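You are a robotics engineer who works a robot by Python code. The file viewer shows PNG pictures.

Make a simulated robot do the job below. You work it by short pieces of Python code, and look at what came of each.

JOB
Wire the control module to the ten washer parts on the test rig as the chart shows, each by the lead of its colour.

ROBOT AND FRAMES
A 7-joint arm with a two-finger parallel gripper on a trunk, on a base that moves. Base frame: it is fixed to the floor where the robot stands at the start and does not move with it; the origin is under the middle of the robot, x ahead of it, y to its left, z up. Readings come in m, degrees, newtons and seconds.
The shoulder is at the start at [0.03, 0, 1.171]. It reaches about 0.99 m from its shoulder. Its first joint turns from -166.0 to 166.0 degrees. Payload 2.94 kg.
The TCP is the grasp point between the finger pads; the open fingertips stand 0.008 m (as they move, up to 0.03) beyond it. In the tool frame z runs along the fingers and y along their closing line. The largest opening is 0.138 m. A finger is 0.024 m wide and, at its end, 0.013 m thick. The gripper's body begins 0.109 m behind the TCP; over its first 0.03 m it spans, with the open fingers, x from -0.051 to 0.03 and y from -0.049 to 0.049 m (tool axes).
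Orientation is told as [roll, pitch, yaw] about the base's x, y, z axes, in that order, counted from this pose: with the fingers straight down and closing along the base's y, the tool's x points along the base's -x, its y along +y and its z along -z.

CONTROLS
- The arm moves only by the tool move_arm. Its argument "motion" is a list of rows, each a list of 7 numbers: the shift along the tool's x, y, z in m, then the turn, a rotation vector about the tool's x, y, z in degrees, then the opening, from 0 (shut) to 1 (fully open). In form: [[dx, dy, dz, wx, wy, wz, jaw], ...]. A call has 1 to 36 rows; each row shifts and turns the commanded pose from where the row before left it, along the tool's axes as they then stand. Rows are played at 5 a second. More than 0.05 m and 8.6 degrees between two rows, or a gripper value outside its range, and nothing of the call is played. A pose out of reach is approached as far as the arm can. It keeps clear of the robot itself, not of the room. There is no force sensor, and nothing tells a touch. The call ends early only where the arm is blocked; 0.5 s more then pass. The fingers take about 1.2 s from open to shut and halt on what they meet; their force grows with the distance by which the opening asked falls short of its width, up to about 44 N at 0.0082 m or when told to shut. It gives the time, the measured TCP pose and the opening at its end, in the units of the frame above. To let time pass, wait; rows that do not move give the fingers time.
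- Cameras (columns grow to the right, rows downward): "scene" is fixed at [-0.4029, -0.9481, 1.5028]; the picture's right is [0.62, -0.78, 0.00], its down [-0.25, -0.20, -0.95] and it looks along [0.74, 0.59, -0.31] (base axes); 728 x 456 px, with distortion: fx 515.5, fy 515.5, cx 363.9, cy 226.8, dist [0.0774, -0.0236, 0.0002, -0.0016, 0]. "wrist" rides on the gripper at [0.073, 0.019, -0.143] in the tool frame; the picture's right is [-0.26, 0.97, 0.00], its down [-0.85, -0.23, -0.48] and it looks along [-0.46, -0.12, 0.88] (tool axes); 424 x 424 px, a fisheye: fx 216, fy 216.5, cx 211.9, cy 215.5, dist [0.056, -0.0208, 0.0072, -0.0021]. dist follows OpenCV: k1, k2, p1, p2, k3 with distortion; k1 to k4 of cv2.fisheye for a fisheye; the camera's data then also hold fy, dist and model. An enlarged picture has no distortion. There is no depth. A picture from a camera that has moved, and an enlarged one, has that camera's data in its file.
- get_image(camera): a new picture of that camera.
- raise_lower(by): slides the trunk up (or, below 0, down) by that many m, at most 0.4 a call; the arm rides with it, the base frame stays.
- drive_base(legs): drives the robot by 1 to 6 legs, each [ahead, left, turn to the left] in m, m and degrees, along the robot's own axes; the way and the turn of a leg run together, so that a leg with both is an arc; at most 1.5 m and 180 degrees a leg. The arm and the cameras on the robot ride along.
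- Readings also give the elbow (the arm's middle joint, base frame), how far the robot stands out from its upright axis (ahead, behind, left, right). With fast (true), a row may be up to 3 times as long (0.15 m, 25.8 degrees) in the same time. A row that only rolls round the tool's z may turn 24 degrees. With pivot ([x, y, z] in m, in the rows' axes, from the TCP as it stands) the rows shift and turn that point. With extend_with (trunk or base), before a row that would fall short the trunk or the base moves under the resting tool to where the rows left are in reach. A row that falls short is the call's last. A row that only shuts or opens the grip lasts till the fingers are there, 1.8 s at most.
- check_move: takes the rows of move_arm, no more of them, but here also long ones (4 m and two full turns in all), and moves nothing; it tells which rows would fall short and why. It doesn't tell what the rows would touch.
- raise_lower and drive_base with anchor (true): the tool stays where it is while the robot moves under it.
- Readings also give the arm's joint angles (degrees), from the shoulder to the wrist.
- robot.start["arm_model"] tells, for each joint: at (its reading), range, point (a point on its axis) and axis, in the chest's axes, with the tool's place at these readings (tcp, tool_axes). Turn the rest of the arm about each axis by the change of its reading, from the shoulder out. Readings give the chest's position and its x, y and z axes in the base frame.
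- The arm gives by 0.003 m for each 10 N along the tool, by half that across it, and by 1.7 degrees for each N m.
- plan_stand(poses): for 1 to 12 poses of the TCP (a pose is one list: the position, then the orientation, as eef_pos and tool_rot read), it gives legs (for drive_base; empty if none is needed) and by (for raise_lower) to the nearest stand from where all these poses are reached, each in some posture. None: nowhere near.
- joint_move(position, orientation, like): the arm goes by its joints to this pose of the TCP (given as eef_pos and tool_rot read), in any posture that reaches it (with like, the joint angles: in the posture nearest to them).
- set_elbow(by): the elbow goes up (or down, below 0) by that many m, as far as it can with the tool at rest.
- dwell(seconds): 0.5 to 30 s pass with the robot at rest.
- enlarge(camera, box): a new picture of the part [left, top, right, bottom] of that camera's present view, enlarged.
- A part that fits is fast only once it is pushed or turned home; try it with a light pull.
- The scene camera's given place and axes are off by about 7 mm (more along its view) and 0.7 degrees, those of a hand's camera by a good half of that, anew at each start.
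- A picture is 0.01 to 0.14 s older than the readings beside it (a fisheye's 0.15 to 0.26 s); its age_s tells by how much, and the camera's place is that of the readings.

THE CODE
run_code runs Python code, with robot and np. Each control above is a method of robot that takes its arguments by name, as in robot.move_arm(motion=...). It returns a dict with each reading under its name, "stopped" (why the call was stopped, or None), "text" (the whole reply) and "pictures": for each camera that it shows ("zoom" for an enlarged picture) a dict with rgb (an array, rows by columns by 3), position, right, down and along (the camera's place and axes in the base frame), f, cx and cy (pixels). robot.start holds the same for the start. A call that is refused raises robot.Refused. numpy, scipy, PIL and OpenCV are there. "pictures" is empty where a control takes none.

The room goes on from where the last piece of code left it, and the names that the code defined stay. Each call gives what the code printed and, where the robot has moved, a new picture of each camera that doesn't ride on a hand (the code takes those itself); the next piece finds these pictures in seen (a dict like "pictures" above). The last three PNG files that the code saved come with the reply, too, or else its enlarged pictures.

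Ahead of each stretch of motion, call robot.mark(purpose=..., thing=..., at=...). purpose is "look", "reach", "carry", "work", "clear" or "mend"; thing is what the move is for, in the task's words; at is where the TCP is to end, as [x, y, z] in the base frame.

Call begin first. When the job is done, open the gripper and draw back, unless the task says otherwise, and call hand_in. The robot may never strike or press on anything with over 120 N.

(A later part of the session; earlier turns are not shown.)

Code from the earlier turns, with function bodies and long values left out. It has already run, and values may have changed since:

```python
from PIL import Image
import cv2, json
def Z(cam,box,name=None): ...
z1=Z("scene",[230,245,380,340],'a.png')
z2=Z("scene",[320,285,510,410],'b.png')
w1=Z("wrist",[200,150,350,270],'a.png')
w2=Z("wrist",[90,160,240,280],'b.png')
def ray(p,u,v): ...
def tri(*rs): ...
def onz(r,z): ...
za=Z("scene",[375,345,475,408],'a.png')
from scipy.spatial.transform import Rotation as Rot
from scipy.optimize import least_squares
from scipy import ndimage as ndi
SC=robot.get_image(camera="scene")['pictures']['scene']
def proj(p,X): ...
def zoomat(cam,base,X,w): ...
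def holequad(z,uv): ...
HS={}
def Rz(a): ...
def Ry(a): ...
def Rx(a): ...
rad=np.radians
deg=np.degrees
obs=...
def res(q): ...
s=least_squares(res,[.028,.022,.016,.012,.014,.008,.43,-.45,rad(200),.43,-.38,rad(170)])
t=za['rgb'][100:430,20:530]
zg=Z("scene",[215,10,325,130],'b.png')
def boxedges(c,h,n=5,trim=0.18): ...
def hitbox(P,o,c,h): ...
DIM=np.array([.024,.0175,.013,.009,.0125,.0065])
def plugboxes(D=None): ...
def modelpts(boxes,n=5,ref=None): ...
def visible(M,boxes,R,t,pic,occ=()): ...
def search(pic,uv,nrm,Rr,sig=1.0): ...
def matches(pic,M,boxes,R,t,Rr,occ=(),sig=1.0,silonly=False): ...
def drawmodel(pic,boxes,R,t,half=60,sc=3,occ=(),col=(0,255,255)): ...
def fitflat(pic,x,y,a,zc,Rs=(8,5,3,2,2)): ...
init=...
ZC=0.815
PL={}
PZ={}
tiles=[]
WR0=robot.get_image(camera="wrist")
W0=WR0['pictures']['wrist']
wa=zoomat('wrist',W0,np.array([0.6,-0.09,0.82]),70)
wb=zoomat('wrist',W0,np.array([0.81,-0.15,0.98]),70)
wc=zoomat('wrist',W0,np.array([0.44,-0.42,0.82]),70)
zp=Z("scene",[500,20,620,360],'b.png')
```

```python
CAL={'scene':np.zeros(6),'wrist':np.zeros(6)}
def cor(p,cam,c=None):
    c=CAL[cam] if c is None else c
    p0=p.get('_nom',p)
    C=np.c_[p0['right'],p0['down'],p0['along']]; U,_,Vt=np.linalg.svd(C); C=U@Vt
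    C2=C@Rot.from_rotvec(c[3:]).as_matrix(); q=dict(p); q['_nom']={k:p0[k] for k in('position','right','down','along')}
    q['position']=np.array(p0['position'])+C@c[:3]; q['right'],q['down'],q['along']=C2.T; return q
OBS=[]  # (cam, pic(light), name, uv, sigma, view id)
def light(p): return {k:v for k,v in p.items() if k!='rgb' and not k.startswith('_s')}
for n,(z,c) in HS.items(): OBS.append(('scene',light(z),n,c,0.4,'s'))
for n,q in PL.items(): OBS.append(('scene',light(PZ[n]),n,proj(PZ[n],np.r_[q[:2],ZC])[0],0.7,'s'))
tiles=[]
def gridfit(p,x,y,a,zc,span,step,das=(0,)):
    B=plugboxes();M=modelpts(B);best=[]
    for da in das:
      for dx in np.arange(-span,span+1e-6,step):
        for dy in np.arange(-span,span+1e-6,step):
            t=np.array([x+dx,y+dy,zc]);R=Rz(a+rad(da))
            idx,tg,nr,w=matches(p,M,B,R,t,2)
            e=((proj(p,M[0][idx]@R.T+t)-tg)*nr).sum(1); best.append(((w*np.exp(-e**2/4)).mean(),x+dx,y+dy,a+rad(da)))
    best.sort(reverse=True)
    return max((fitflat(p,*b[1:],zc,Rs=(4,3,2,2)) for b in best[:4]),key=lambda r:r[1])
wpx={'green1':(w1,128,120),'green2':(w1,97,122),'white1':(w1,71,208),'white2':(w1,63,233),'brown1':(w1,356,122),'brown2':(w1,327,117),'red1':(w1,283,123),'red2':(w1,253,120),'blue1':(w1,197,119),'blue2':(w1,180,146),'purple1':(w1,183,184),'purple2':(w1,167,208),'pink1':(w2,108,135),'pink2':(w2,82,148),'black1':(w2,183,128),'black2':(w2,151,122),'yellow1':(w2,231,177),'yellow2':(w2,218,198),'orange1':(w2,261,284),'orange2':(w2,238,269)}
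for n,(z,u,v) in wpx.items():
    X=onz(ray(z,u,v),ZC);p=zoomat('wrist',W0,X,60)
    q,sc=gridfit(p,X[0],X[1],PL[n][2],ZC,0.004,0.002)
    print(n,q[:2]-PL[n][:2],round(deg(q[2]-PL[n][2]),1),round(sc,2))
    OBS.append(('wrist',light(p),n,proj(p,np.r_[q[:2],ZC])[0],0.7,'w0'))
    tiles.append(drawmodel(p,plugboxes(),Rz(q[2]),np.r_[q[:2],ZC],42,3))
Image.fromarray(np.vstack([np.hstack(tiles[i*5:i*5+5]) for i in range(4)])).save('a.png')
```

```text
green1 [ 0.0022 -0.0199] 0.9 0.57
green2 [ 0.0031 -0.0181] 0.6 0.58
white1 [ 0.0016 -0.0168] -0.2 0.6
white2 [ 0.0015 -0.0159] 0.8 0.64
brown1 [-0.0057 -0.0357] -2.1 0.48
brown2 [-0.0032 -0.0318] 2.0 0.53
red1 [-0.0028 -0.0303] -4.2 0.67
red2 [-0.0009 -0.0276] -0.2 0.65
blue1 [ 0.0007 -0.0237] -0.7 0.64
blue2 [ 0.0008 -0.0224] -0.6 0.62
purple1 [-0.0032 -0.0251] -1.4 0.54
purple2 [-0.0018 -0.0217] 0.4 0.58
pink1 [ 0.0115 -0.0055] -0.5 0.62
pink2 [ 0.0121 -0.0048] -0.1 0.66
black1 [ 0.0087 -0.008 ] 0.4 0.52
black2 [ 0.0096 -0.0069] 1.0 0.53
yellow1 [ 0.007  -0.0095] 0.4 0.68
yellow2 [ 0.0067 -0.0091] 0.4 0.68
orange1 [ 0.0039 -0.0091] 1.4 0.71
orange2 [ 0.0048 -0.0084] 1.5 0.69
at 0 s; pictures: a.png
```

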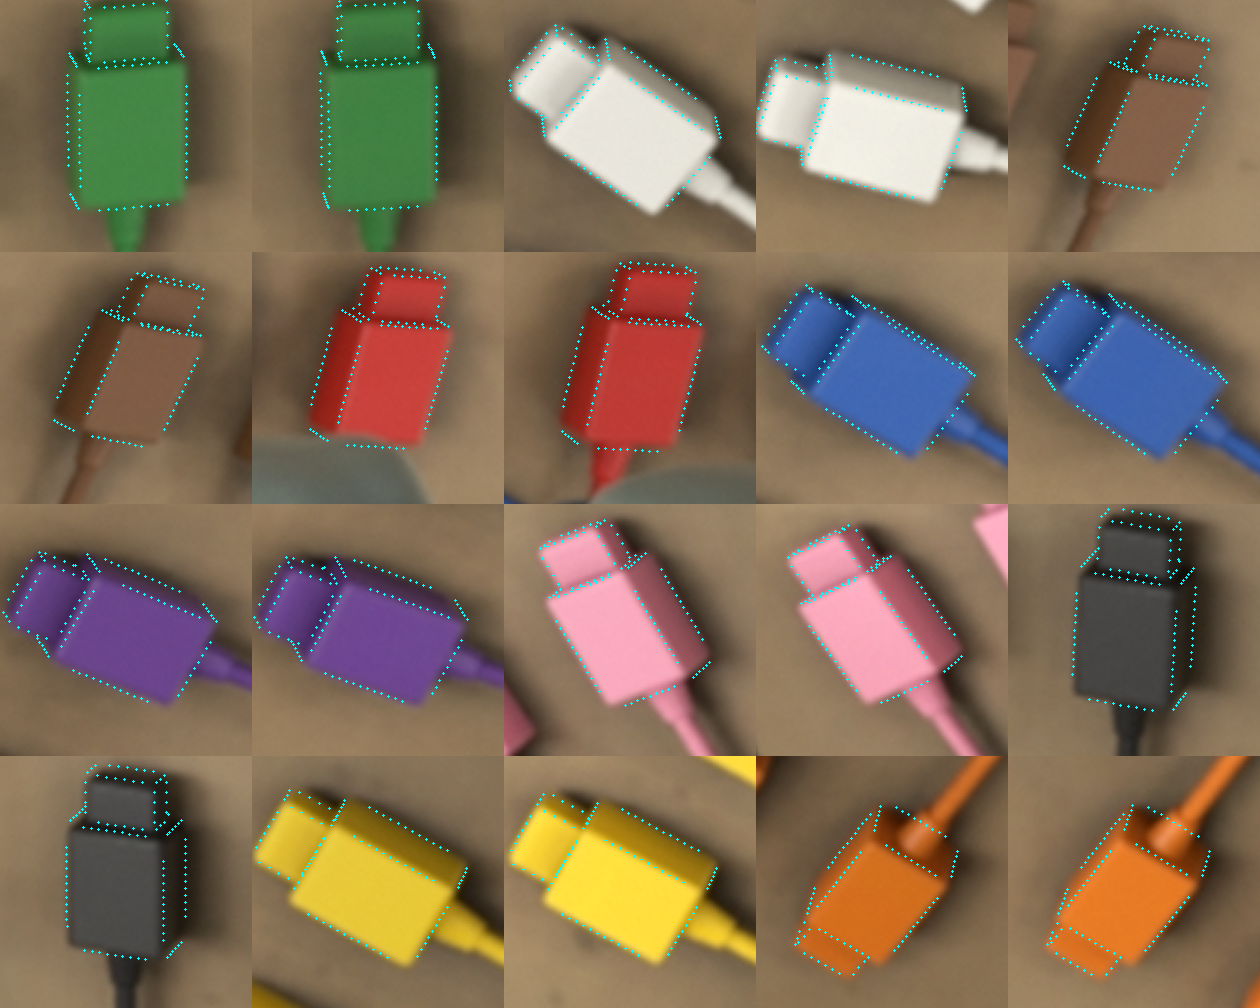

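```python
RIG=np.array([0.812,-0.139,rad(-8.5),0.923,0.0466,-0.013,0.0,1.04,0.082]) # x,y,yaw,zP,pitchP,nU,tU,zU,pitchU
def sock(n,g=None):
    g=RIG if g is None else g; i=int(n[1:]); R=Rz(g[2])
    if n[0]=='P': return np.array([g[0],g[1],g[3]])+R@[0,(5.5-i)*g[4],0]
    return np.array([g[0],g[1],g[7]])+R@[g[5],g[6]+(5.5-i)*g[8],0]
VP={}
def bundle(verbose=True):
    global RIG,ZC
    names=sorted({o[2] for o in OBS if o[2][0] not in 'PU'}); views=sorted({o[5] for o in OBS if o[0]=='wrist'})
    x0=np.r_[CAL['scene'],CAL['wrist'],RIG,ZC,np.concatenate([PL[n][:2] for n in names]),np.concatenate([VP.get(v,np.zeros(6)) for v in views])]
    def f(x,det=False):
        out=[];cs=x[:6];cw=x[6:12];g=x[12:21];zc=x[21];pp=x[22:22+2*len(names)].reshape(-1,2);vp=x[22+2*len(names):].reshape(-1,6);cache={}
        for cam,p,n,uv,sg,v in OBS:
            X=sock(n,g) if n[0] in 'PU' else np.r_[pp[names.index(n)],zc]
            if v not in cache: cache[v]=cor(p,cam,cs if cam=='scene' else cw+vp[views.index(v)])
            q=dict(p);q.update({k:cache[v][k] for k in('position','right','down','along')})
            out.append((proj(q,X)[0]-uv)/sg)
        if det: return out
        return np.r_[np.concatenate(out),cs[:3]/[.005,.005,.009],cs[3:]/rad(.5),cw[:3]/.003,cw[3:]/rad(.3),(vp/np.r_[[.0004]*3,[rad(.07)]*3]).ravel(),EXTRA(cs,cw,g,zc)]
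    s=least_squares(f,x0,x_scale=1e-3,loss='soft_l1',f_scale=2);x=s.x
    CAL['scene']=x[:6];CAL['wrist']=x[6:12];RIG=x[12:21];ZC=x[21]
    for i,n in enumerate(names): PL[n]=np.r_[x[22+2*i:24+2*i],PL[n][2]]
    for i,v in enumerate(views): VP[v]=x[22+2*len(names)+6*i:][:6]
    sd=np.sqrt(np.diag(np.linalg.inv(s.jac.T@s.jac)))
    if verbose:
        print('scene',x[:3]*1e3,deg(x[3:6]),'wrist',x[6:9]*1e3,deg(x[9:12]));print('rig',RIG,deg(RIG[2]),'zc',ZC);print('sd',sd[:22]*1e3)
        d=f(x,True);print('rms',np.sqrt(np.mean(np.square(d))),[(o[2],o[5],np.round(e,1)) for o,e in zip(OBS,d) if np.abs(e).max()>3])
EXTRA=lambda cs,cw,g,zc:np.zeros(0)
bundle()
def holecent(z,X,rad_=14):
    g=cv2.GaussianBlur(z['rgb'].astype(np.float32).mean(2),(0,0),0.7);uv=proj(z,X)[0];u,v=int(uv[0]),int(uv[1])
    R=Rz(RIG[2]);Q=proj(z,[X+R@[0,a*.012,b*.009] for a,b in((-1,-1),(1,-1),(1,1),(-1,1))])
    m=np.zeros(g.shape,np.uint8);cv2.fillPoly(m,[np.round(Q).astype(np.int32)],1);m=m>0
    lo,hi=np.percentile(g[m],5),np.percentile(g[m],80);w=np.clip((hi*0.75+lo*0.25-g)/(0.5*(hi-lo)),0,1)*m
    lab,n=ndi.label(w>0.5);k=np.bincount(lab[lab>0]).argmax();w*=ndi.binary_dilation(lab==k,iterations=2)
    ys,xs=np.nonzero(w);return np.array([(xs*w[ys,xs]).sum(),(ys*w[ys,xs]).sum()])/w.sum()
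tiles=[];tmp=[]
for n in ['P%d'%i for i in range(1,11)]+['U%d'%i for i in range(3,11)]:
    z=zoomat('wrist',cor(W0,'wrist'),sock(n),60);zc_=cor(z,'wrist');X=sock(n)
    for it in range(3):
        c=holecent(zc_,X);o,d=ray(zc_,*c);nn=Rz(RIG[2])[:,0];X=o+d*((sock(n)-o)@nn)/(d@nn)
    tmp.append(('wrist',light(z),n,c,0.5,'w0'));t=z['rgb'].copy();cv2.circle(t,tuple(np.round(c).astype(int)),1,(0,255,255),-1);cv2.circle(t,tuple(np.round(proj(zc_,sock(n))[0]).astype(int)),1,(255,0,0),-1);tiles.append(cv2.resize(t[162:262,162:262],None,fx=2,fy=2))
Image.fromarray(np.vstack([np.hstack(tiles[i*6:i*6+6]) for i in range(3)])).save('a.png')
```

```text
scene [3.9339 1.3794 4.7776] [-0.54    0.3695 -0.3403] wrist [ 0.5146 -0.8547 -1.1442] [0.1493 0.0824 0.2642]
rig [ 1.0811  0.0274 -0.1664  0.7748  0.0582 -0.0733 -0.0572  0.9479  0.097 ] -9.53549193063612 zc 0.8005332295101611
sd [      4.4144       3.5416       8.1851       0.9101       3.7496       1.5394       2.9908       2.8457       2.7868       2.9842       2.7373
       3.6305 4624465.5546 3053254.651        4.0322 2268415.0289  181962.4167 5211018.3767 4920393.0151 3664289.4919  643744.1897       6.0359]
rms 0.49633987297445603 [('purple1', 's', array([0.3, 3.1]))]
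at 0 s; pictures: a.png
```

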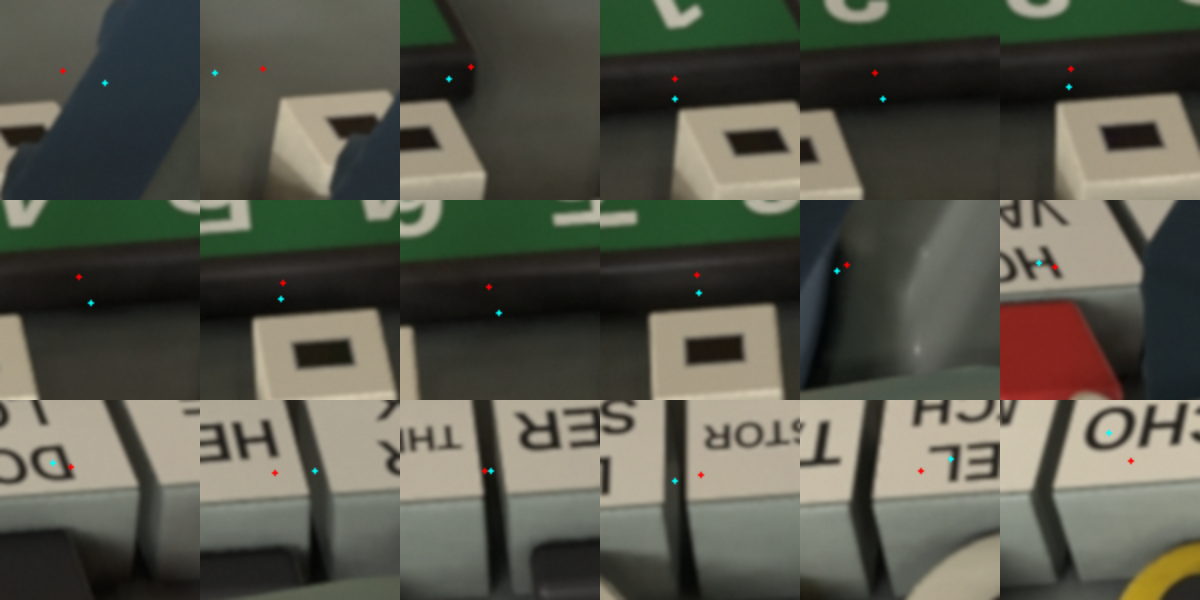

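```python
RIG=np.array([0.812,-0.139,rad(-8.5),0.923,0.0466,-0.013,0.0,1.04,0.082])
seed=[('wrist',light(wb),n,np.array(uv,float),1.5,'w0') for n,uv in [('P8',(44,144)),('P6',(184,133)),('P4',(325,121)),('U6',(165,263)),('U5',(308,253))]]
n0=len(OBS);OBS+=seed;bundle();del OBS[n0:]
tiles=[];tmp=[]
for n in ['P%d'%i for i in range(1,11)]+['U%d'%i for i in range(3,11)]:
    z=zoomat('wrist',cor(W0,'wrist'),sock(n),60);zc_=cor(z,'wrist');X=sock(n)
    for it in range(3):
        c=holecent(zc_,X);o,d=ray(zc_,*c);nn=Rz(RIG[2])[:,0];X=o+d*((sock(n)-o)@nn)/(d@nn)
    tmp.append(('wrist',light(z),n,c,0.5,'w0'));t=z['rgb'].copy();cv2.circle(t,tuple(np.round(c).astype(int)),1,(0,255,255),-1);cv2.circle(t,tuple(np.round(proj(zc_,sock(n))[0]).astype(int)),1,(255,0,0),-1);tiles.append(cv2.resize(t[162:262,162:262],None,fx=2,fy=2))
Image.fromarray(np.vstack([np.hstack(tiles[i*6:i*6+6]) for i in range(3)])).save('a.png')
OBS+=tmp;bundle()
```

```text
scene [3.8492 1.2432 4.5479] [-0.5414  0.3697 -0.3574] wrist [ 0.5055 -0.8568 -1.0833] [0.1688 0.0419 0.2342]
rig [ 0.8273 -0.1401 -0.1659  0.8994  0.0482 -0.0109 -0.0005  1.0204  0.0843] -9.507253536817755 zc 0.801032560604482
sd [4.3818 3.5101 8.141  0.8965 3.7032 1.5022 2.9897 2.8416 2.7762 2.9036 2.6209 3.5594 6.313  4.1232 3.9474 5.337  0.3968 0.9295 0.8483 4.5083 0.6903
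 5.9921]
rms 0.4953174133482349 [('purple1', 's', array([0.3, 3.2]))]
scene [3.1184 2.5747 5.5394] [-0.5049  0.2984 -0.3613] wrist [ 0.412  -0.4582 -1.4252] [0.3834 0.0273 0.1945]
rig [ 0.8229 -0.1397 -0.1663  0.9005  0.0481 -0.0104 -0.0001  1.0209  0.0842] -9.52984201663392 zc 0.8019952211652085
sd [4.2149 3.4885 8.2576 0.814  3.5575 1.4516 2.982  2.7991 2.8169 2.0706 2.1484 3.4319 5.8642 3.8893 3.7821 5.3646 0.3973 0.2672 0.1602 4.5515 0.6931
 6.0281]
rms 0.5123890129977703 [('purple1', 's', array([0.4, 3.5]))]
at 0 s; pictures: a.png
```

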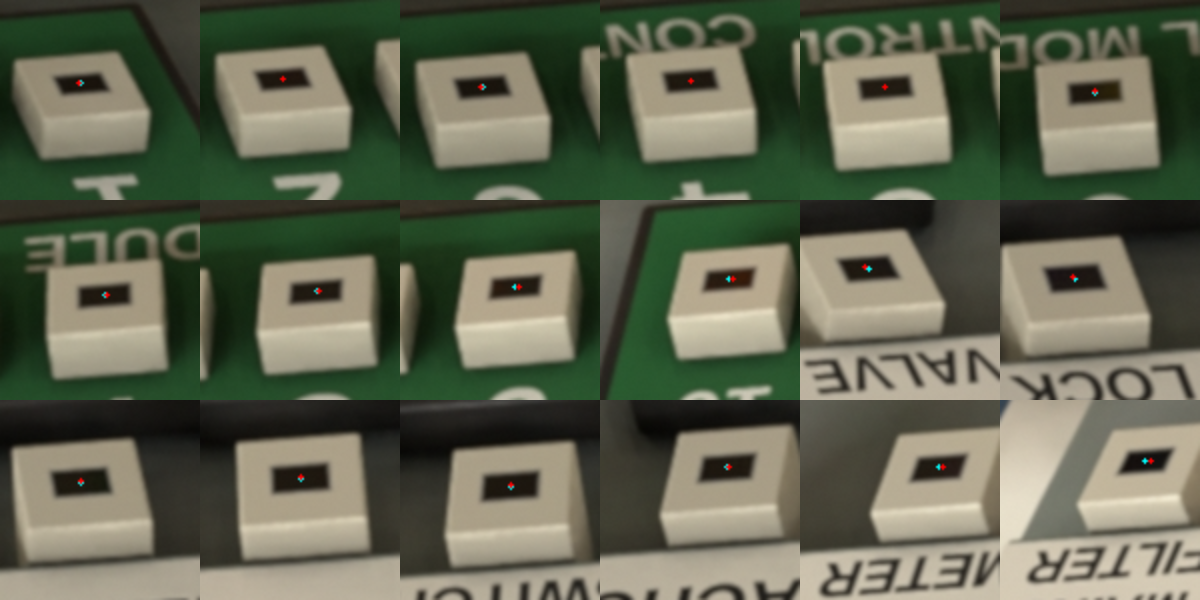

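```python
# refine plug dims + poses with corrected scene camera
def refit_dims():
    global DIM
    names=list(PL);pics={n:cor(PZ[n],'scene') for n in names}
    for it in range(3):
        B=plugboxes();M=modelpts(B);data=[]
        for n in names:
            q,_=fitflat(pics[n],*PL[n],ZC,Rs=(3,2,2));PL[n]=q
            data.append(matches(pics[n],M,B,Rz(q[2]),np.r_[q[:2],ZC],2))
        def f(x):
            M2=modelpts(plugboxes(x[:6]),ref=B);out=[]
            for k,n in enumerate(names):
                idx,tg,nr,w=data[k];q=x[6+3*k:9+3*k]
                out.append(((proj(pics[n],M2[0][idx]@Rz(q[2]).T+np.r_[q[:2],ZC])-tg)*nr).sum(1)*w)
            return np.concatenate(out)
        s=least_squares(f,np.r_[DIM,np.concatenate([PL[n] for n in names])],loss='soft_l1',f_scale=.7,x_scale=1e-3)
        DIM=s.x[:6]
        for k,n in enumerate(names):PL[n]=s.x[6+3*k:9+3*k]
        print(DIM*1e3)
refit_dims()
for n in PL: print(n,PL[n][:2],round(deg(PL[n][2]),1))
AM=robot.start['arm_model'];Q0=np.array(AM['at']);AX=np.array(AM['axis']);AX/=np.linalg.norm(AX,axis=1)[:,None];PT=np.array(AM['point']);RG=np.array(AM['range'])
def orth(M):U,_,Vt=np.linalg.svd(M);return U@Vt
T0R=orth(np.array(AM['tool_axes']).T);T0p=np.array(AM['tcp'])
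def fk(q,full=False):
    R=np.eye(3);p=np.zeros(3);ax=[];pt=[]
    Rs=Rot.from_rotvec(AX*rad(q-Q0)[:,None]).as_matrix()
    for i in range(7):
        ax.append(R@AX[i]);pt.append(R@PT[i]+p)
        p=p+R@(PT[i]-Rs[i]@PT[i]);R=R@Rs[i]
    P=R@T0p+p
    if full:
        ax=np.array(ax);pt=np.array(pt);J=np.vstack([np.cross(ax,P-pt).T,ax.T]);return P,R@T0R,J,pt
    return P,R@T0R
RDOWN=np.diag([-1.,1,-1])
def rpy2R(r): return Rot.from_euler('xyz',r,degrees=True).as_matrix()@RDOWN
def R2rpy(R): return Rot.from_matrix(R@RDOWN.T).as_euler('xyz',degrees=True)
print(rpy2R(robot.start['tool_rot']),T0R)
def toolR(yaw,th): return Rz(yaw)@Ry(-rad(th))@RDOWN
print(toolR(0,45),R2rpy(toolR(0,45)))
for s in ['P1','P10','U1','U10']:print(s,sock(s))
for uv in [(31,347),(484,427),(179,303)]: print(onz(ray(cor(zp,'scene'),*uv),ZC-.007))
print(onz(ray(cor(W0,'wrist'),346,151),ZC-.007),onz(ray(cor(W0,'wrist'),98,175),ZC-.007))
```

```text
[23.6745 17.6213 13.0935  8.6814 12.8975  6.3177]
[23.6229 17.6519 13.0541  8.6626 12.961   6.324 ]
[23.6042 17.6572 13.0406  8.678  12.9736  6.3197]
brown1 [0.5796 0.3038] 157.2
brown2 [0.5593 0.2647] 152.7
red1 [0.5538 0.2073] 165.3
red2 [0.5373 0.1676] 162.3
blue1 [0.5138 0.0962] -134.5
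blue2 [0.5444 0.0674] -138.3
purple1 [0.6024 0.0639] -127.3
purple2 [0.6341 0.0358] -126.2
green1 [0.4941 0.0046] 168.3
green2 [ 0.4862 -0.0368] 166.9
white1 [ 0.598  -0.0966] -141.8
white2 [ 0.6326 -0.1172] -121.9
yellow1 [ 0.534 -0.318] -138.7
yellow2 [ 0.5621 -0.3495] -138.8
orange1 [ 0.7154 -0.3383] -52.4
orange2 [ 0.6823 -0.3636] -53.0
black1 [ 0.4525 -0.3584] 153.4
black2 [ 0.433  -0.3959] 154.6
pink1 [ 0.4338 -0.4599] -175.1
pink2 [ 0.4402 -0.5021] -171.4
[[-0.9995  0.0019 -0.0314]
 [ 0.0017  1.      0.0053]
 [ 0.0314  0.0052 -0.9995]] [[-0.9994  0.0017 -0.0333]
 [ 0.0014  1.      0.0079]
 [ 0.0333  0.0078 -0.9994]]
[[-0.7071  0.      0.7071]
 [ 0.      1.      0.    ]
 [-0.7071  0.     -0.7071]] [  0. -45.   0.]
P1 [0.8587 0.0738 0.9005]
P10 [ 0.787  -0.3532  0.9005]
U1 [0.8754 0.2355 1.0209]
U10 [ 0.7499 -0.5117  1.0209]
[0.497  0.3713 0.795 ]
[ 0.8201 -0.6029  0.795 ]
[0.9355 0.2956 0.795 ]
[0.4945 0.3754 0.795 ] [ 0.3459 -0.5275  0.795 ]
at 0 s; pictures: none, as the robot has not moved
```

```python
MID=RG.mean(1);HALF=(RG[:,1]-RG[:,0])/2
def iktrack(q,P,R,chest,it=30,k0=0.5):
    q=q.copy()
    for i in range(it):
        p,Rc,J,_=fk(q,True);e=np.r_[P-chest-p,Rot.from_matrix(R@Rc.T).as_rotvec()]
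        Wt=np.diag([1,1,1,.3,.3,.3]);Jw=Wt@J;Jp=Jw.T@np.linalg.inv(Jw@Jw.T+1e-4*np.eye(6))
        u=(q-MID)/HALF;g=-k0*0.1*(u**5+0.05*u)
        dq=Jp@(Wt@e)+(np.eye(7)-np.linalg.pinv(J)@J)@g*(i<it-4)
        q=np.clip(q+np.clip(deg(dq),-8,8),RG[:,0],RG[:,1])
    p,Rc=fk(q);return q,np.linalg.norm(P-chest-p)+0.1*Rot.from_matrix(R@Rc.T).magnitude()
TIP=0.029
def tcp_for(c,yaw,th,up=0.002,fw=0.0):
    R=toolR(yaw,th);return c+Rz(yaw)@[fw,0,up]-R[:,2]*TIP,R
PAIR={'white':('P1','U2'),'yellow':('P2','U4'),'blue':('P3','U1'),'green':('P4','U6'),'red':('P5','U3'),'orange':('P6','U8'),'brown':('P7','U5'),'black':('P8','U10'),'purple':('P9','U7'),'pink':('P10','U9')}
def evalstand(chest,th,verbose=False):
    worst=[]
    for n in PL:
        s=PAIR[n[:-1]][int(n[-1])-1];Ps,Rs_=tcp_for(sock(s)-Rz(RIG[2])[:,0]*.012,RIG[2],th)
        q,e=iktrack(Q0,Ps,Rs_,chest,60);best=None
        for yaw in (PL[n][2],PL[n][2]-np.sign(PL[n][2])*2*np.pi):
            if abs(yaw-RIG[2])>rad(215):continue
            Pp,Rp=tcp_for(np.r_[PL[n][:2],ZC],yaw,th);qq=q.copy();em=e;mm=99
            for t in np.linspace(0,1,13)[1:]:
                qq,e2=iktrack(qq,Ps+(Pp-Ps)*t+[0,0,.08*np.sin(np.pi*t)],toolR(RIG[2]+(yaw-RIG[2])*t,th),chest,10);em=max(em,e2);mm=min(mm,np.minimum(qq-RG[:,0],RG[:,1]-qq).min())
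            r=(mm-em*3000,round(deg(yaw)),em,np.round(qq))
            if best is None or r[0]>best[0]:best=r
        worst.append((round(best[0]),n))
        if verbose:print(n,s,np.round(q),best)
    return sorted(worst)[:4]
for ch in ([.11,-.02,1.17],[.11,-.02,1.23],[.11,-.02,1.10],[.10,-.10,1.17],[.08,-.02,1.17]):
    print(ch,evalstand(np.array(ch),35))
evalstand(np.array([.11,-.02,1.17]),35,True)
```

```text
[0.11, -0.02, 1.17] [(18, 'black1'), (19, 'black2'), (19, 'green2'), (24, 'pink1')]
[0.11, -0.02, 1.23] [(6, 'black1'), (12, 'purple1'), (18, 'pink2'), (20, 'purple2')]
[0.11, -0.02, 1.1] [(14, 'black1'), (16, 'black2'), (16, 'green2'), (22, 'purple1')]
[0.1, -0.1, 1.17] [(19, 'purple1'), (19, 'purple2'), (20, 'black1'), (21, 'black2')]
[0.08, -0.02, 1.17] [(15, 'black1'), (16, 'black2'), (17, 'green2'), (23, 'pink1')]
brown1 P7 [  6.  45. -16.  99.  83.  14. -83.] (np.float64(33.554652694793525), 157, np.float64(6.519620499291125e-12), array([ -17.,   74.,   14.,   55.,   11.,   77., -138.]))
brown2 U5 [-12.  31. -23. 100.  29.  17. -20.] (np.float64(40.32046691926534), 153, np.float64(2.1752918951123144e-15), array([   1.,   73.,   37.,   70.,  -11.,   68., -126.]))
red1 P5 [ -3.  44. -14. 100.  77.   7. -69.] (np.float64(28.099365261230794), 165, np.float64(1.260572302423829e-09), array([  -4.,   69.,   24.,   70.,   -4.,   73., -144.]))
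red2 U3 [-25.  36. -17.  91.  -8.  22.  30.] (np.float64(36.16999106587021), 162, np.float64(6.501325978738463e-16), array([  20.,   82.,   60.,   79.,  -41.,   78., -121.]))
blue1 P3 [-15.  46. -16.  97.  25.   5.  -8.] (np.float64(31.81509533481784), -134, np.float64(1.5163505055714337e-15), array([-65.,  84., -65.,  87.,  51.,  83., 124.]))
blue2 U1 [-38.  49. -19.  67. -11.  38.  45.] (np.float64(33.69275200052256), -138, np.float64(9.991113584077658e-16), array([-48.,  72., -44.,  81.,  28.,  74., 138.]))
purple1 P9 [ 19.  47. -13.  93.  74.  19. -83.] (np.float64(25.635968807181044), -127, np.float64(1.306196157119449e-10), array([-55.,  92., -74.,  70.,  55.,  89., 117.]))
purple2 U7 [  2.  35. -30.  96.  58.  28. -60.] (np.float64(25.667176408465302), -126, np.float64(1.689404343117465e-14), array([-49.,  92., -73.,  64.,  52.,  88., 117.]))
green1 P4 [ -8.  44. -13.  99.  47.   4. -35.] (np.float64(33.20391313452836), 168, np.float64(1.390133688495958e-14), array([  35.,   71.,   49.,   93.,  -39.,   74., -139.]))
green2 U6 [ -8.  33. -30. 100.  53.  23. -48.] (np.float64(19.25197594276973), -193, np.float64(6.007267539149694e-15), array([-37.,  86., -67.,  95.,  64.,  94., 141.]))
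white1 P1 [-25.  49. -17.  90. -12.  11.  38.] (np.float64(40.946635807305896), -142, np.float64(6.30340703633092e-16), array([-31.,  77., -50.,  75.,  29.,  74., 126.]))
white2 U2 [-32.  42. -18.  81. -11.  29.  40.] (np.float64(44.598348761119965), -122, np.float64(3.701342159726431e-16), array([-31.,  73., -44.,  77.,  17.,  62., 117.]))
yellow1 P2 [-21.  47. -17.  94.   1.   7.  21.] (np.float64(39.38698856889921), -139, np.float64(4.974850912369485e-16), array([-16.,  79., -57.,  85.,  32.,  58.,  99.]))
yellow2 U4 [-18.  33. -19.  97.   6.  18.  10.] (np.float64(37.52572249938483), -139, np.float64(6.587940821858028e-16), array([ -9.,  80., -56.,  75.,  30.,  62., 101.]))
orange1 P6 [  1.  44. -16. 100.  84.  11. -79.] (np.float64(43.82598083645206), -52, np.float64(9.710590480693903e-09), array([  9.,  57., -16.,  98.,  75.,  -8., -39.]))
orange2 U8 [ 16.  38. -25.  90.  56.  33. -65.] (np.float64(42.58364377421724), -53, np.float64(6.985929385406669e-12), array([ 22.,  54.,  -4., 102.,  62., -15., -35.]))
black1 P8 [ 13.  46. -14.  96.  79.  16. -84.] (np.float64(17.98431566619219), -207, np.float64(3.5243346865200175e-10), array([ 11.,  91., -72.,  65.,  58.,  97., 134.]))
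black2 U10 [ 39.  50. -15.  65.  47.  46. -64.] (np.float64(18.955795903249324), -205, np.float64(2.2457895841105178e-14), array([ 16.,  92., -71.,  61.,  56.,  96., 132.]))
pink1 P10 [ 25.  49. -12.  89.  68.  22. -81.] (np.float64(23.78565465514088), -175, np.float64(2.108386426077864e-12), array([ 12.,  94., -76.,  63.,  53.,  84., 107.]))
pink2 U9 [ 29.  42. -19.  79.  51.  38. -65.] (np.float64(23.76500858211915), -171, np.float64(5.598175526717858e-14), array([ 19.,  94., -75.,  53.,  50.,  84., 107.]))
at 0 s; pictures: none, as the robot has not moved
```

```python
TH=32
LAST={}
def upd(r):
    LAST.update(r);LAST['P']=np.array(r['eef_pos']);LAST['R']=rpy2R(r['tool_rot'])
    print('t',r['time'],'pos',r['eef_pos'],'rot',r['tool_rot'],'open',r['opening'],'q',r['joint angles'],'chest',r['chest position'],'STOP' if r['stopped'] else '',r['stopped'] or '')
    return r
def wview(vid,socks=(),plugs=(),show=True,w=50):
    W=robot.get_image(camera="wrist")['pictures']['wrist'];Wc=cor(W,'wrist');tiles=[];new=[]
    for n in socks:
        if np.abs(proj(Wc,sock(n))[0]-212).max()>185: continue
        dist=np.linalg.norm(sock(n)-Wc['position'])
        z=zoomat('wrist',Wc,sock(n),max(60,0.06/dist*216));zc_=cor(z,'wrist');X=sock(n)
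        try:
            for it in range(3):
                c=holecent(zc_,X);o,d=ray(zc_,*c);nn=Rz(RIG[2])[:,0];X=o+d*((sock(n)-o)@nn)/(d@nn)
        except Exception as e: continue
        new.append(('wrist',light(z),n,c,0.6*max(1,z['f']/dist/3000),vid));t=z['rgb'].copy();cv2.circle(t,tuple(np.round(c).astype(int)),2,(0,255,255),-1);cv2.circle(t,tuple(np.round(proj(zc_,sock(n))[0]).astype(int)),1,(255,0,0),-1)
        h=int(0.025*z['f']/dist);t=cv2.getRectSubPix(t,(2*h,2*h),tuple(map(float,c)));t=cv2.resize(t,(200,200));cv2.putText(t,n,(2,15),0,.5,(255,255,0));tiles.append(t)
    for n in plugs:
        X=np.r_[PL[n][:2],ZC]
        if np.abs(proj(Wc,X)[0]-212).max()>185: continue
        dist=np.linalg.norm(X-Wc['position'])
        z=zoomat('wrist',Wc,X,max(60,0.075/dist*216));zc_=cor(z,'wrist')
        q,sc=gridfit(zc_,X[0],X[1],PL[n][2],ZC,0.006,0.001)
        new.append(('wrist',light(z),n,proj(zc_,np.r_[q[:2],ZC])[0],0.7*max(1,z['f']/dist/2500),vid))
        t=cv2.resize(drawmodel(zc_,plugboxes(),Rz(q[2]),np.r_[q[:2],ZC],int(0.024*z['f']/dist),2),(200,200));cv2.putText(t,n+' %.2f'%sc,(2,15),0,.5,(255,255,0));tiles.append(t)
    while len(tiles)%7: tiles.append(np.zeros((200,200,3),np.uint8))
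    if tiles: Image.fromarray(np.vstack([np.hstack(tiles[i:i+7]) for i in range(0,len(tiles),7)])).save('b.png')
    Image.fromarray(cv2.resize(W['rgb'],None,fx=2,fy=2,interpolation=cv2.INTER_CUBIC)).save('a.png')
    return new
Pw,Rw=tcp_for(np.r_[PL['white2'][:2],ZC],PL['white2'][2],TH)
robot.mark(purpose="reach",thing="white lead's plug",at=Pw.tolist())
upd(robot.drive_base(legs=[[0.10,-0.04,0]]))
upd(robot.raise_lower(by=-0.06))
print(LAST['text'])
new=wview('w1',['P%d'%i for i in range(1,11)]+['U%d'%i for i in range(3,11)],list(PL))
```

```text
t 1.4 pos [0.4498, -0.1327, 1.3635] rot [0.4, 1.8, -0.1] open 0.1379 q [-9.8, -5.2, -23.2, 83.2, -2.1, 103.5, -13.6] chest [0.1011, -0.0405, 1.1713]  
t 2.7 pos [0.45, -0.1317, 1.3045] rot [0.3, 1.8, -0.1] open 0.1379 q [-9.2, -5.1, -22.7, 83.1, -2.0, 103.6, -13.7] chest [0.1006, -0.0392, 1.1116]  
time: 2.7
eef_pos: [0.45, -0.1317, 1.3045]
tool_rot: [0.3, 1.8, -0.1]
opening: 0.1379
joint angles: [-9.2, -5.1, -22.7, 83.1, -2.0, 103.6, -13.7]
elbow: [0.1337, -0.0496, 1.4729]
trunk travel left (down, up): [-0.331, 0.123]
robot x, y, heading: [0.1026, -0.0435, 0.1]
stands out: [0.405, 0.283, 0.283, 0.283]
chest position: [0.1006, -0.0392, 1.1116]
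chest axes: [[1.0, 0.0, 0.0], [0.0, 1.0, 0.0], [0.0, 0.0, 1.0]]
at 3 s; pictures: scene, b.png, a.png
```

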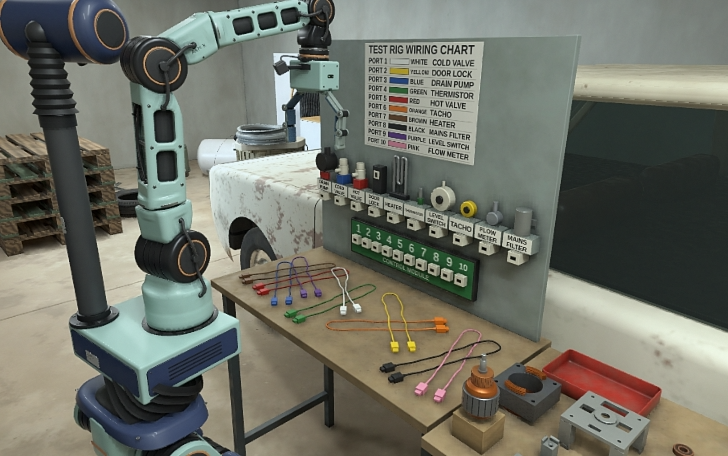

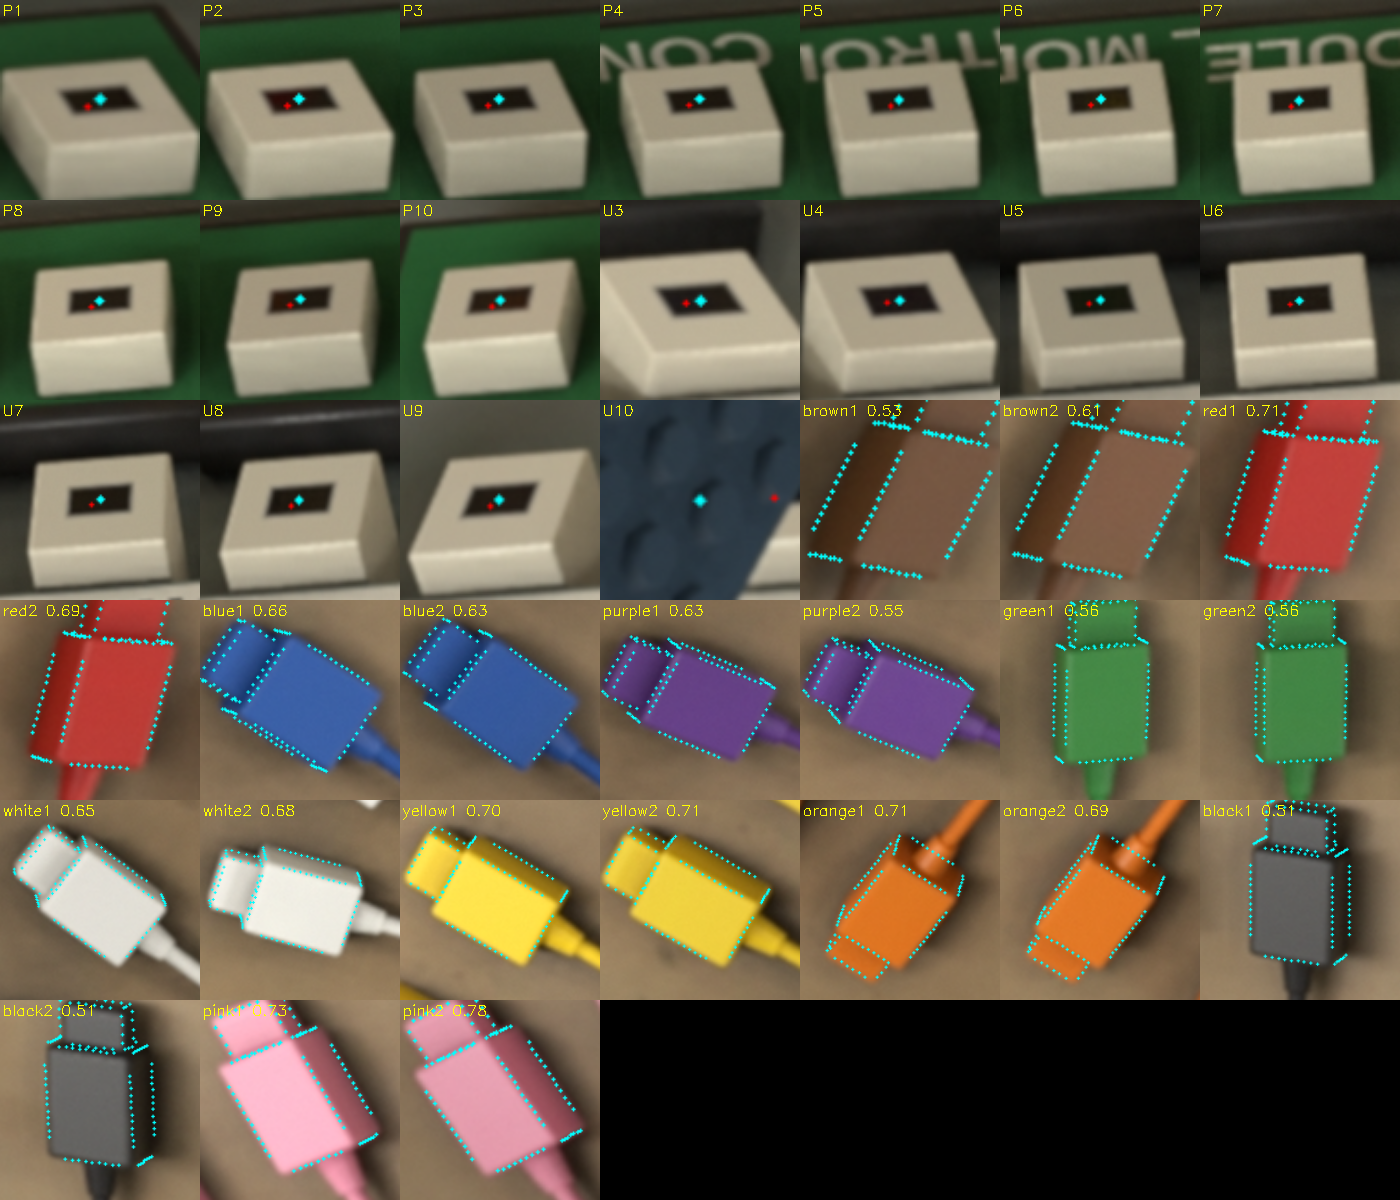

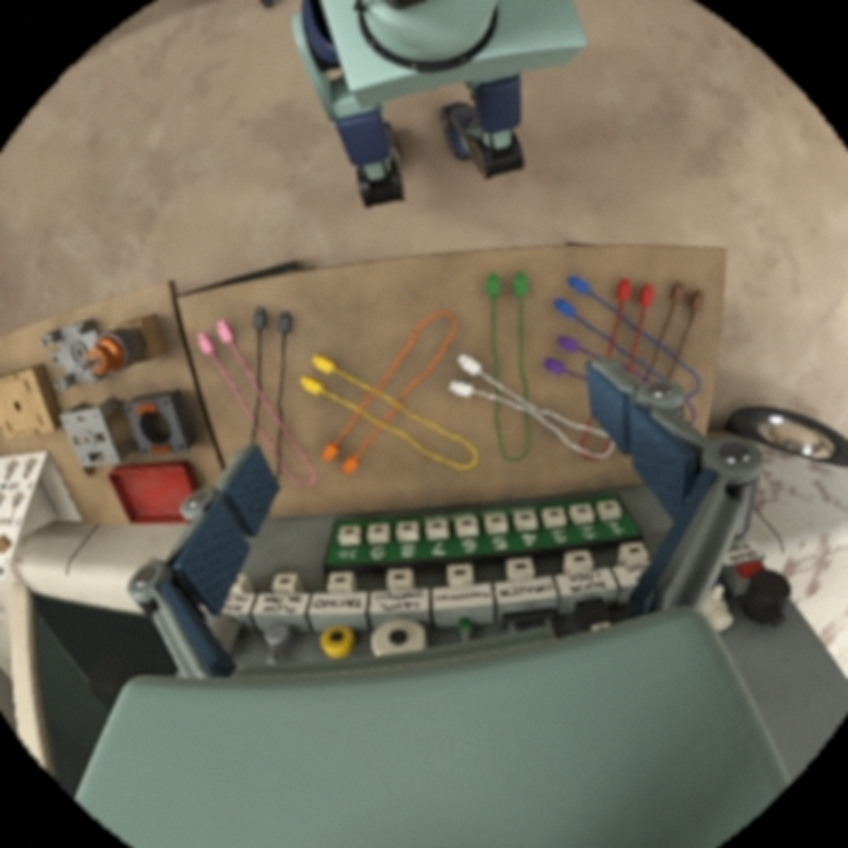

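```python
OBS+=[o for o in new if o[2]!='U10'];bundle();print(VP)
CMD={'P':LAST['P'].copy(),'R':LAST['R'].copy(),'jaw':1.0}
def rows_from(poses,P=None,R=None):
    P=CMD['P'] if P is None else P;R=CMD['R'] if R is None else R;rows=[]
    for Pn,Rn,j in poses:
        rows.append([float(v) for v in np.r_[R.T@(Pn-P),deg(Rot.from_matrix(R.T@Rn).as_rotvec()),j]]);P,R=Pn,Rn
    return rows
def resample(dense,jaw,dmax=0.045,amax=8.2,ease=(0.5,0.35)):
    # dense: list of (P,R); even steps with a soft start and end
    c=[0]
    for (a,Ra),(b,Rb) in zip(dense[:-1],dense[1:]):
        c.append(c[-1]+max(np.linalg.norm(b-a)/dmax,deg(Rot.from_matrix(Ra.T@Rb).magnitude())/amax)+1e-9)
    c=np.array(c);n=1
    while True:
        w=np.ones(n)
        if n>=3: w[0]=ease[0];w[-1]=ease[1]
        if n>=5: w[-2]=(1+ease[1])/2
        if w.sum()>=c[-1]:break
        n+=1
    s=np.cumsum(w)/w.sum()*c[-1];out=[]
    for k,x in enumerate(s):
        i=min(max(np.searchsorted(c,x),1),len(c)-1);t=(x-c[i-1])/(c[i]-c[i-1]);(a,Ra),(b,Rb)=dense[i-1],dense[i]
        out.append((a+(b-a)*t,Ra@Rot.from_rotvec(Rot.from_matrix(Ra.T@Rb).as_rotvec()*t).as_matrix(),jaw((k+1)/n) if callable(jaw) else jaw))
    return out
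def bez(pts,t):
    p=[np.array(x,float) for x in pts]
    while len(p)>1:p=[a+(b-a)*t for a,b in zip(p[:-1],p[1:])]
    return p[0]
def sstep(t,a=0,b=1): t=min(max((t-a)/(b-a),0),1);return t
def curve(ctrl,y0,y1,R1,ta=0,tb=1,P0=None,R0=None,dip=0):
    P0=CMD['P'] if P0 is None else P0;R0=CMD['R'] if R0 is None else R0
    A=Rz(-y0)@R0;B=Rz(-y1)@R1;rv=Rot.from_matrix(B@A.T).as_rotvec();out=[]
    for t in np.linspace(0,1,201):
        s=sstep(t,ta,tb);out.append((bez([P0]+list(ctrl),t),Rz(y0+(y1-y0)*s)@Ry(rad(dip)*np.sin(np.pi*s))@Rot.from_rotvec(rv*s).as_matrix()@A))
    return out
def play(poses,check=False):
    for i in range(0,len(poses),36):
        ch=poses[i:i+36];r=upd(robot.move_arm(motion=rows_from(ch)))
        CMD['P'],CMD['R'],CMD['jaw']=ch[-1][0].copy(),ch[-1][1].copy(),ch[-1][2]
        e=LAST['P']-CMD['P'];er=deg(Rot.from_matrix(LAST['R']@CMD['R'].T).as_rotvec());print('  rows',len(ch),'err mm',np.round(e*1e3,1),'deg',np.round(er,1))
        if r['stopped'] or np.linalg.norm(e)>0.01:
            print(r['text']);raise RuntimeError('stopped')
    return r
def check(poses):
    if len(poses)>36: 
        idx=np.unique(np.round(np.linspace(0,len(poses)-1,36)).astype(int));poses=[poses[i] for i in idx]
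    r=robot.check_move(motion=rows_from(poses));print('check:',r['text']);return r
JO=0.031/0.138
def pregrasp(n,yaw,h=0.035):
    P,R=tcp_for(np.r_[PL[n][:2],ZC],yaw,TH);return P+[0,0,h]-Rz(yaw)[:,0]*h*0.3,R
yw=PL['white2'][2];P1,R1=pregrasp('white2',yw,0.05)
path=resample(curve([CMD['P']+[.08,0,-.1],P1+[0,0,.15],P1],0,yw,R1),lambda t:1+(JO-1)*sstep(t,0,.7));print(len(path));r=check(path);print(r.keys())
```

```text
scene [ 3.4553 -0.3373 15.1083] [-0.5079  0.1422 -0.4156] wrist [-0.3229 -1.3932 -1.0427] [0.319  0.0633 0.0229]
rig [ 0.8176 -0.1376 -0.1634  0.9056  0.0477 -0.0102 -0.0001  1.0248  0.0834] -9.360690198646836 zc 0.8079739568076898
sd [3.886  2.942  5.794  0.6995 3.1457 1.2651 2.8756 2.8355 2.7675 1.6273 1.8016 3.0077 4.0465 3.5531 3.3391 3.6798 0.2364 0.2092 0.1202 3.3159 0.4119
 3.9875]
rms 0.5016939394302014 [('purple1', 's', array([0.5, 4. ]))]
{'w0': array([ 0.0003, -0.    , -0.0002,  0.0011,  0.001 ,  0.0004]), 'w1': array([-0.0003,  0.    ,  0.0001, -0.0007, -0.0009, -0.0003])}
17
check: every row is in reach
dict_keys(['stopped', 'text', 'every row is in reach', 'pictures'])
at 3 s; pictures: scene
```

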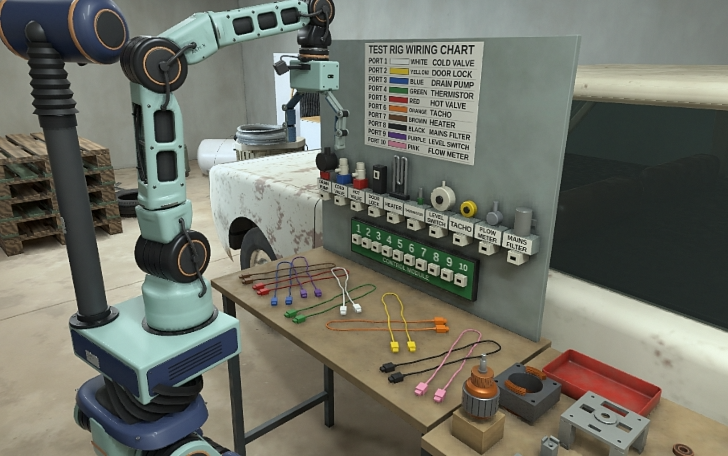

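```python
play(path)
new=wview('w2',[],['white1','white2','yellow1','yellow2','orange1','orange2','black1','black2','pink1','pink2','green2','green1'])
zs=cor(zoomat('scene',cor(SC,'scene'),LAST['P']+[0,0,-.02],130),'scene');Image.fromarray(zs['rgb']).save('c.png')
```

```text
t 6.6 pos [0.6431, -0.0898, 0.8823] rot [-0.1, -32.2, -121.6] open 0.0307 q [-20.4, 53.1, -21.6, 78.6, -9.0, 70.3, 130.2] chest [0.1005, -0.0391, 1.1116]  
  rows 17 err mm [-1.8  0.4 -2.3] deg [-0.1  0.2  0.2]
at 7 s; pictures: scene, b.png, a.png, c.png
```

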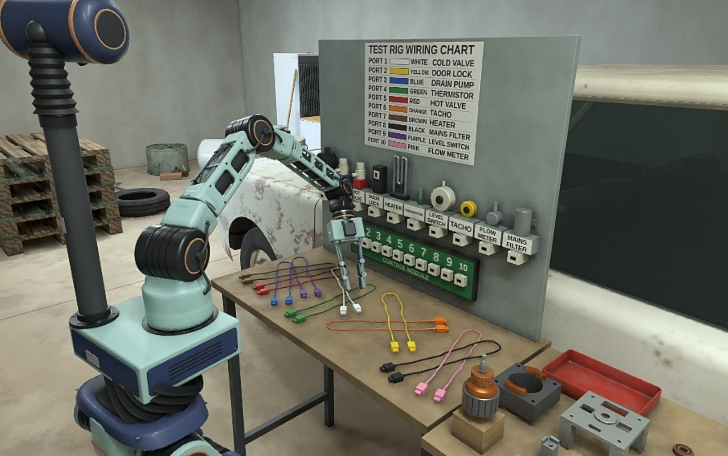

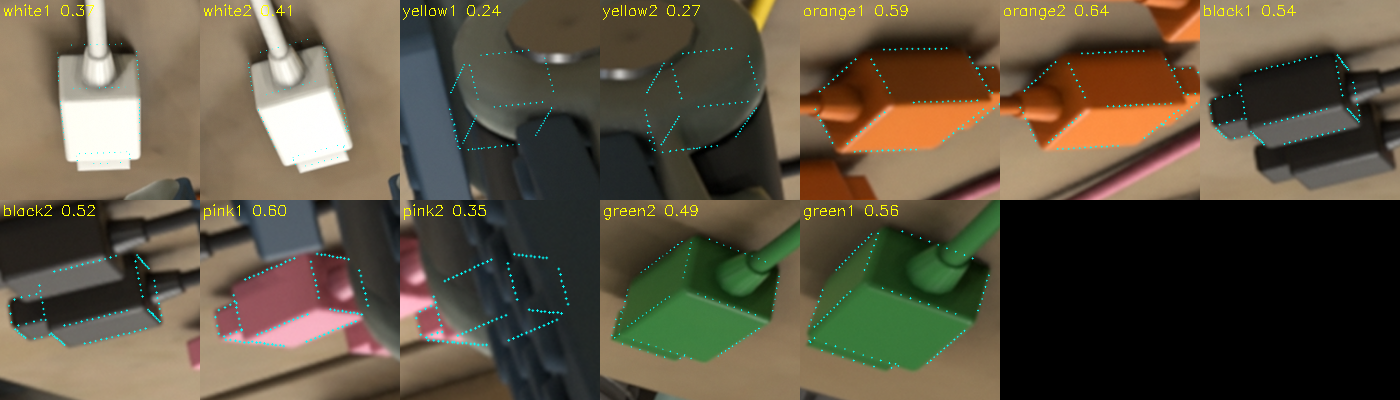

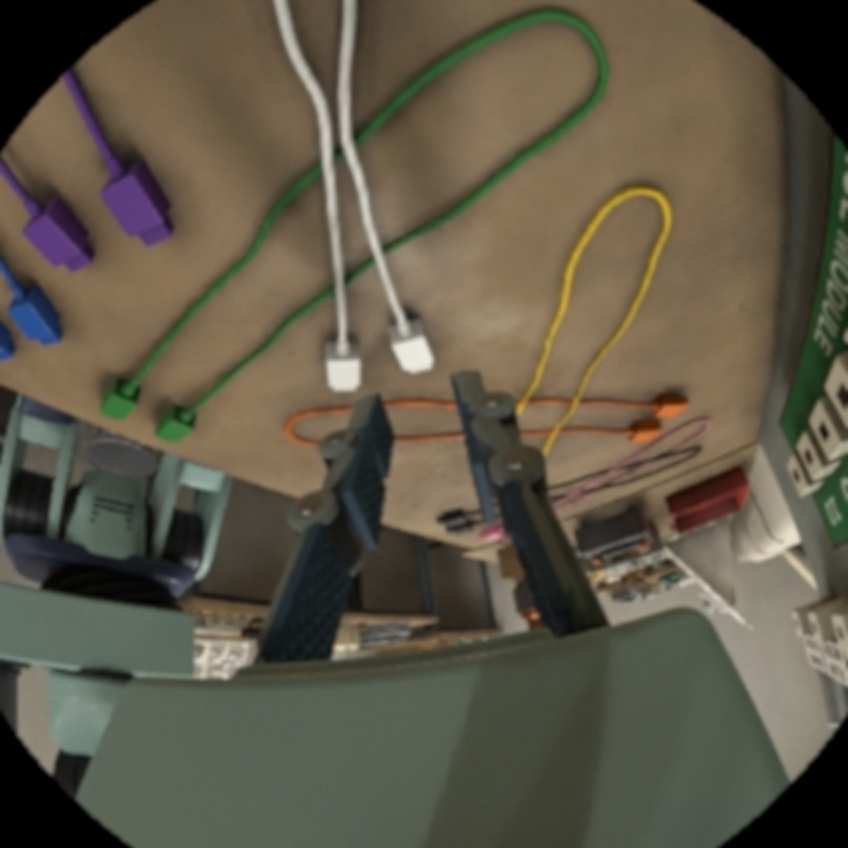

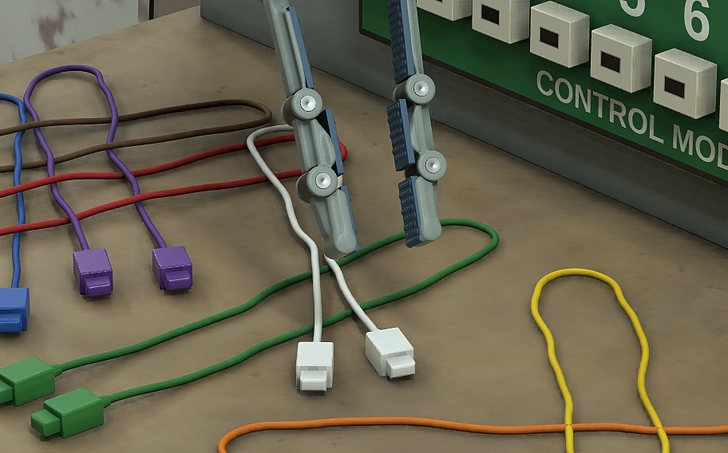

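```python
def scaled(p,k):
    q={a:b for a,b in p.items() if not a.startswith('_s')}
    if abs(k-1)<1e-3: return q
    H,W=p['rgb'].shape[:2];w,h=int(round(W*k)),int(round(H*k));kx,ky=w/W,h/H
    q['rgb']=cv2.resize(p['rgb'],(w,h),interpolation=cv2.INTER_AREA);q['f']=p['f']*kx;q['fy']=p.get('fy',p['f'])*ky;q['cx']=(p['cx']+.5)*kx-.5;q['cy']=(p['cy']+.5)*ky-.5;return q
def gridfit(p,x,y,a,zc,span,step=None,das=(0,)):
    B=plugboxes();M=modelpts(B);X=np.array([x,y,zc]);dist=(X-p['position'])@p['along'];s=p['f']/dist*1e-3
    ps=scaled(p,min(1,2.2/s));best=[]
    ps['_s1']=cv2.GaussianBlur(np.sqrt(ps['rgb'].astype(np.float32)+8)*16,(0,0),1.0);im=ps['_s1']
    gx=cv2.Sobel(im,-1,1,0)/8;gy=cv2.Sobel(im,-1,0,1)/8;sp=int(span*1e3*min(s,2.2))+1
    for da in das:
        R=Rz(a+rad(da));v,sil=visible(M,B,R,X,ps);Xs=M[0][v]@R.T+X;uv=proj(ps,Xs);tg=proj(ps,Xs+M[1][v]@R.T*1e-4)-uv;tg/=np.linalg.norm(tg,axis=1)[:,None]+1e-12
        dd=np.array([(i,j) for i in range(-sp,sp+1) for j in range(-sp,sp+1)],np.float32);pts=(uv[None]+dd[:,None]).astype(np.float32)
        g=np.linalg.norm(cv2.remap(gx,pts[...,0],pts[...,1],cv2.INTER_LINEAR)*(-tg[None,:,1:2])+cv2.remap(gy,pts[...,0],pts[...,1],cv2.INTER_LINEAR)*tg[None,:,0:1],axis=2)
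        sc=(np.sqrt(g)*np.where(sil[v],1,.7)).mean(1);S=sc.reshape(2*sp+1,-1);pk=np.nonzero((S==ndi.maximum_filter(S,5)).ravel())[0]
        for k in pk[np.argsort(-sc[pk])[:2]]:
            Y=onz(ray(ps,*(proj(ps,X)[0]+dd[k])),zc);best.append((sc[k],Y[0],Y[1],a+rad(da)))
    best.sort(reverse=True)
    return fitflat(ps,*best[0][1:],zc,Rs=(3,2,2))
new=wview('w2',[],['white1','white2','orange1','orange2','black1','pink1','green2','green1','purple1','purple2','blue2'])
W=cor(robot.get_image(camera='wrist')['pictures']['wrist'],'wrist')
tipc=LAST['P']+LAST['R'][:,2]*0.022
zw=cor(zoomat('wrist',W,tipc,90),'wrist');zs=cor(zoomat('scene',cor(SC,'scene'),tipc,60),'scene')
def dots(z,pts,k=2,col=(0,255,255)):
    im=cv2.resize(z['rgb'],None,fx=k,fy=k,interpolation=cv2.INTER_CUBIC)
    for u in proj(z,pts): cv2.circle(im,tuple(np.round((u+.5)*k-.5).astype(int)),2,col,-1)
    return im
pts=[LAST['P']+LAST['R']@[sx*.012,sy*.01535,z] for sx in(-1,1) for sy in(-1,1) for z in(.029,.019,.009)]
a=dots(zw,pts);b=dots(zs,pts)[:848,300:1150];Image.fromarray(np.hstack([a,b])).save('c.png')
```

```text
at 7 s; pictures: b.png, a.png, c.png
```

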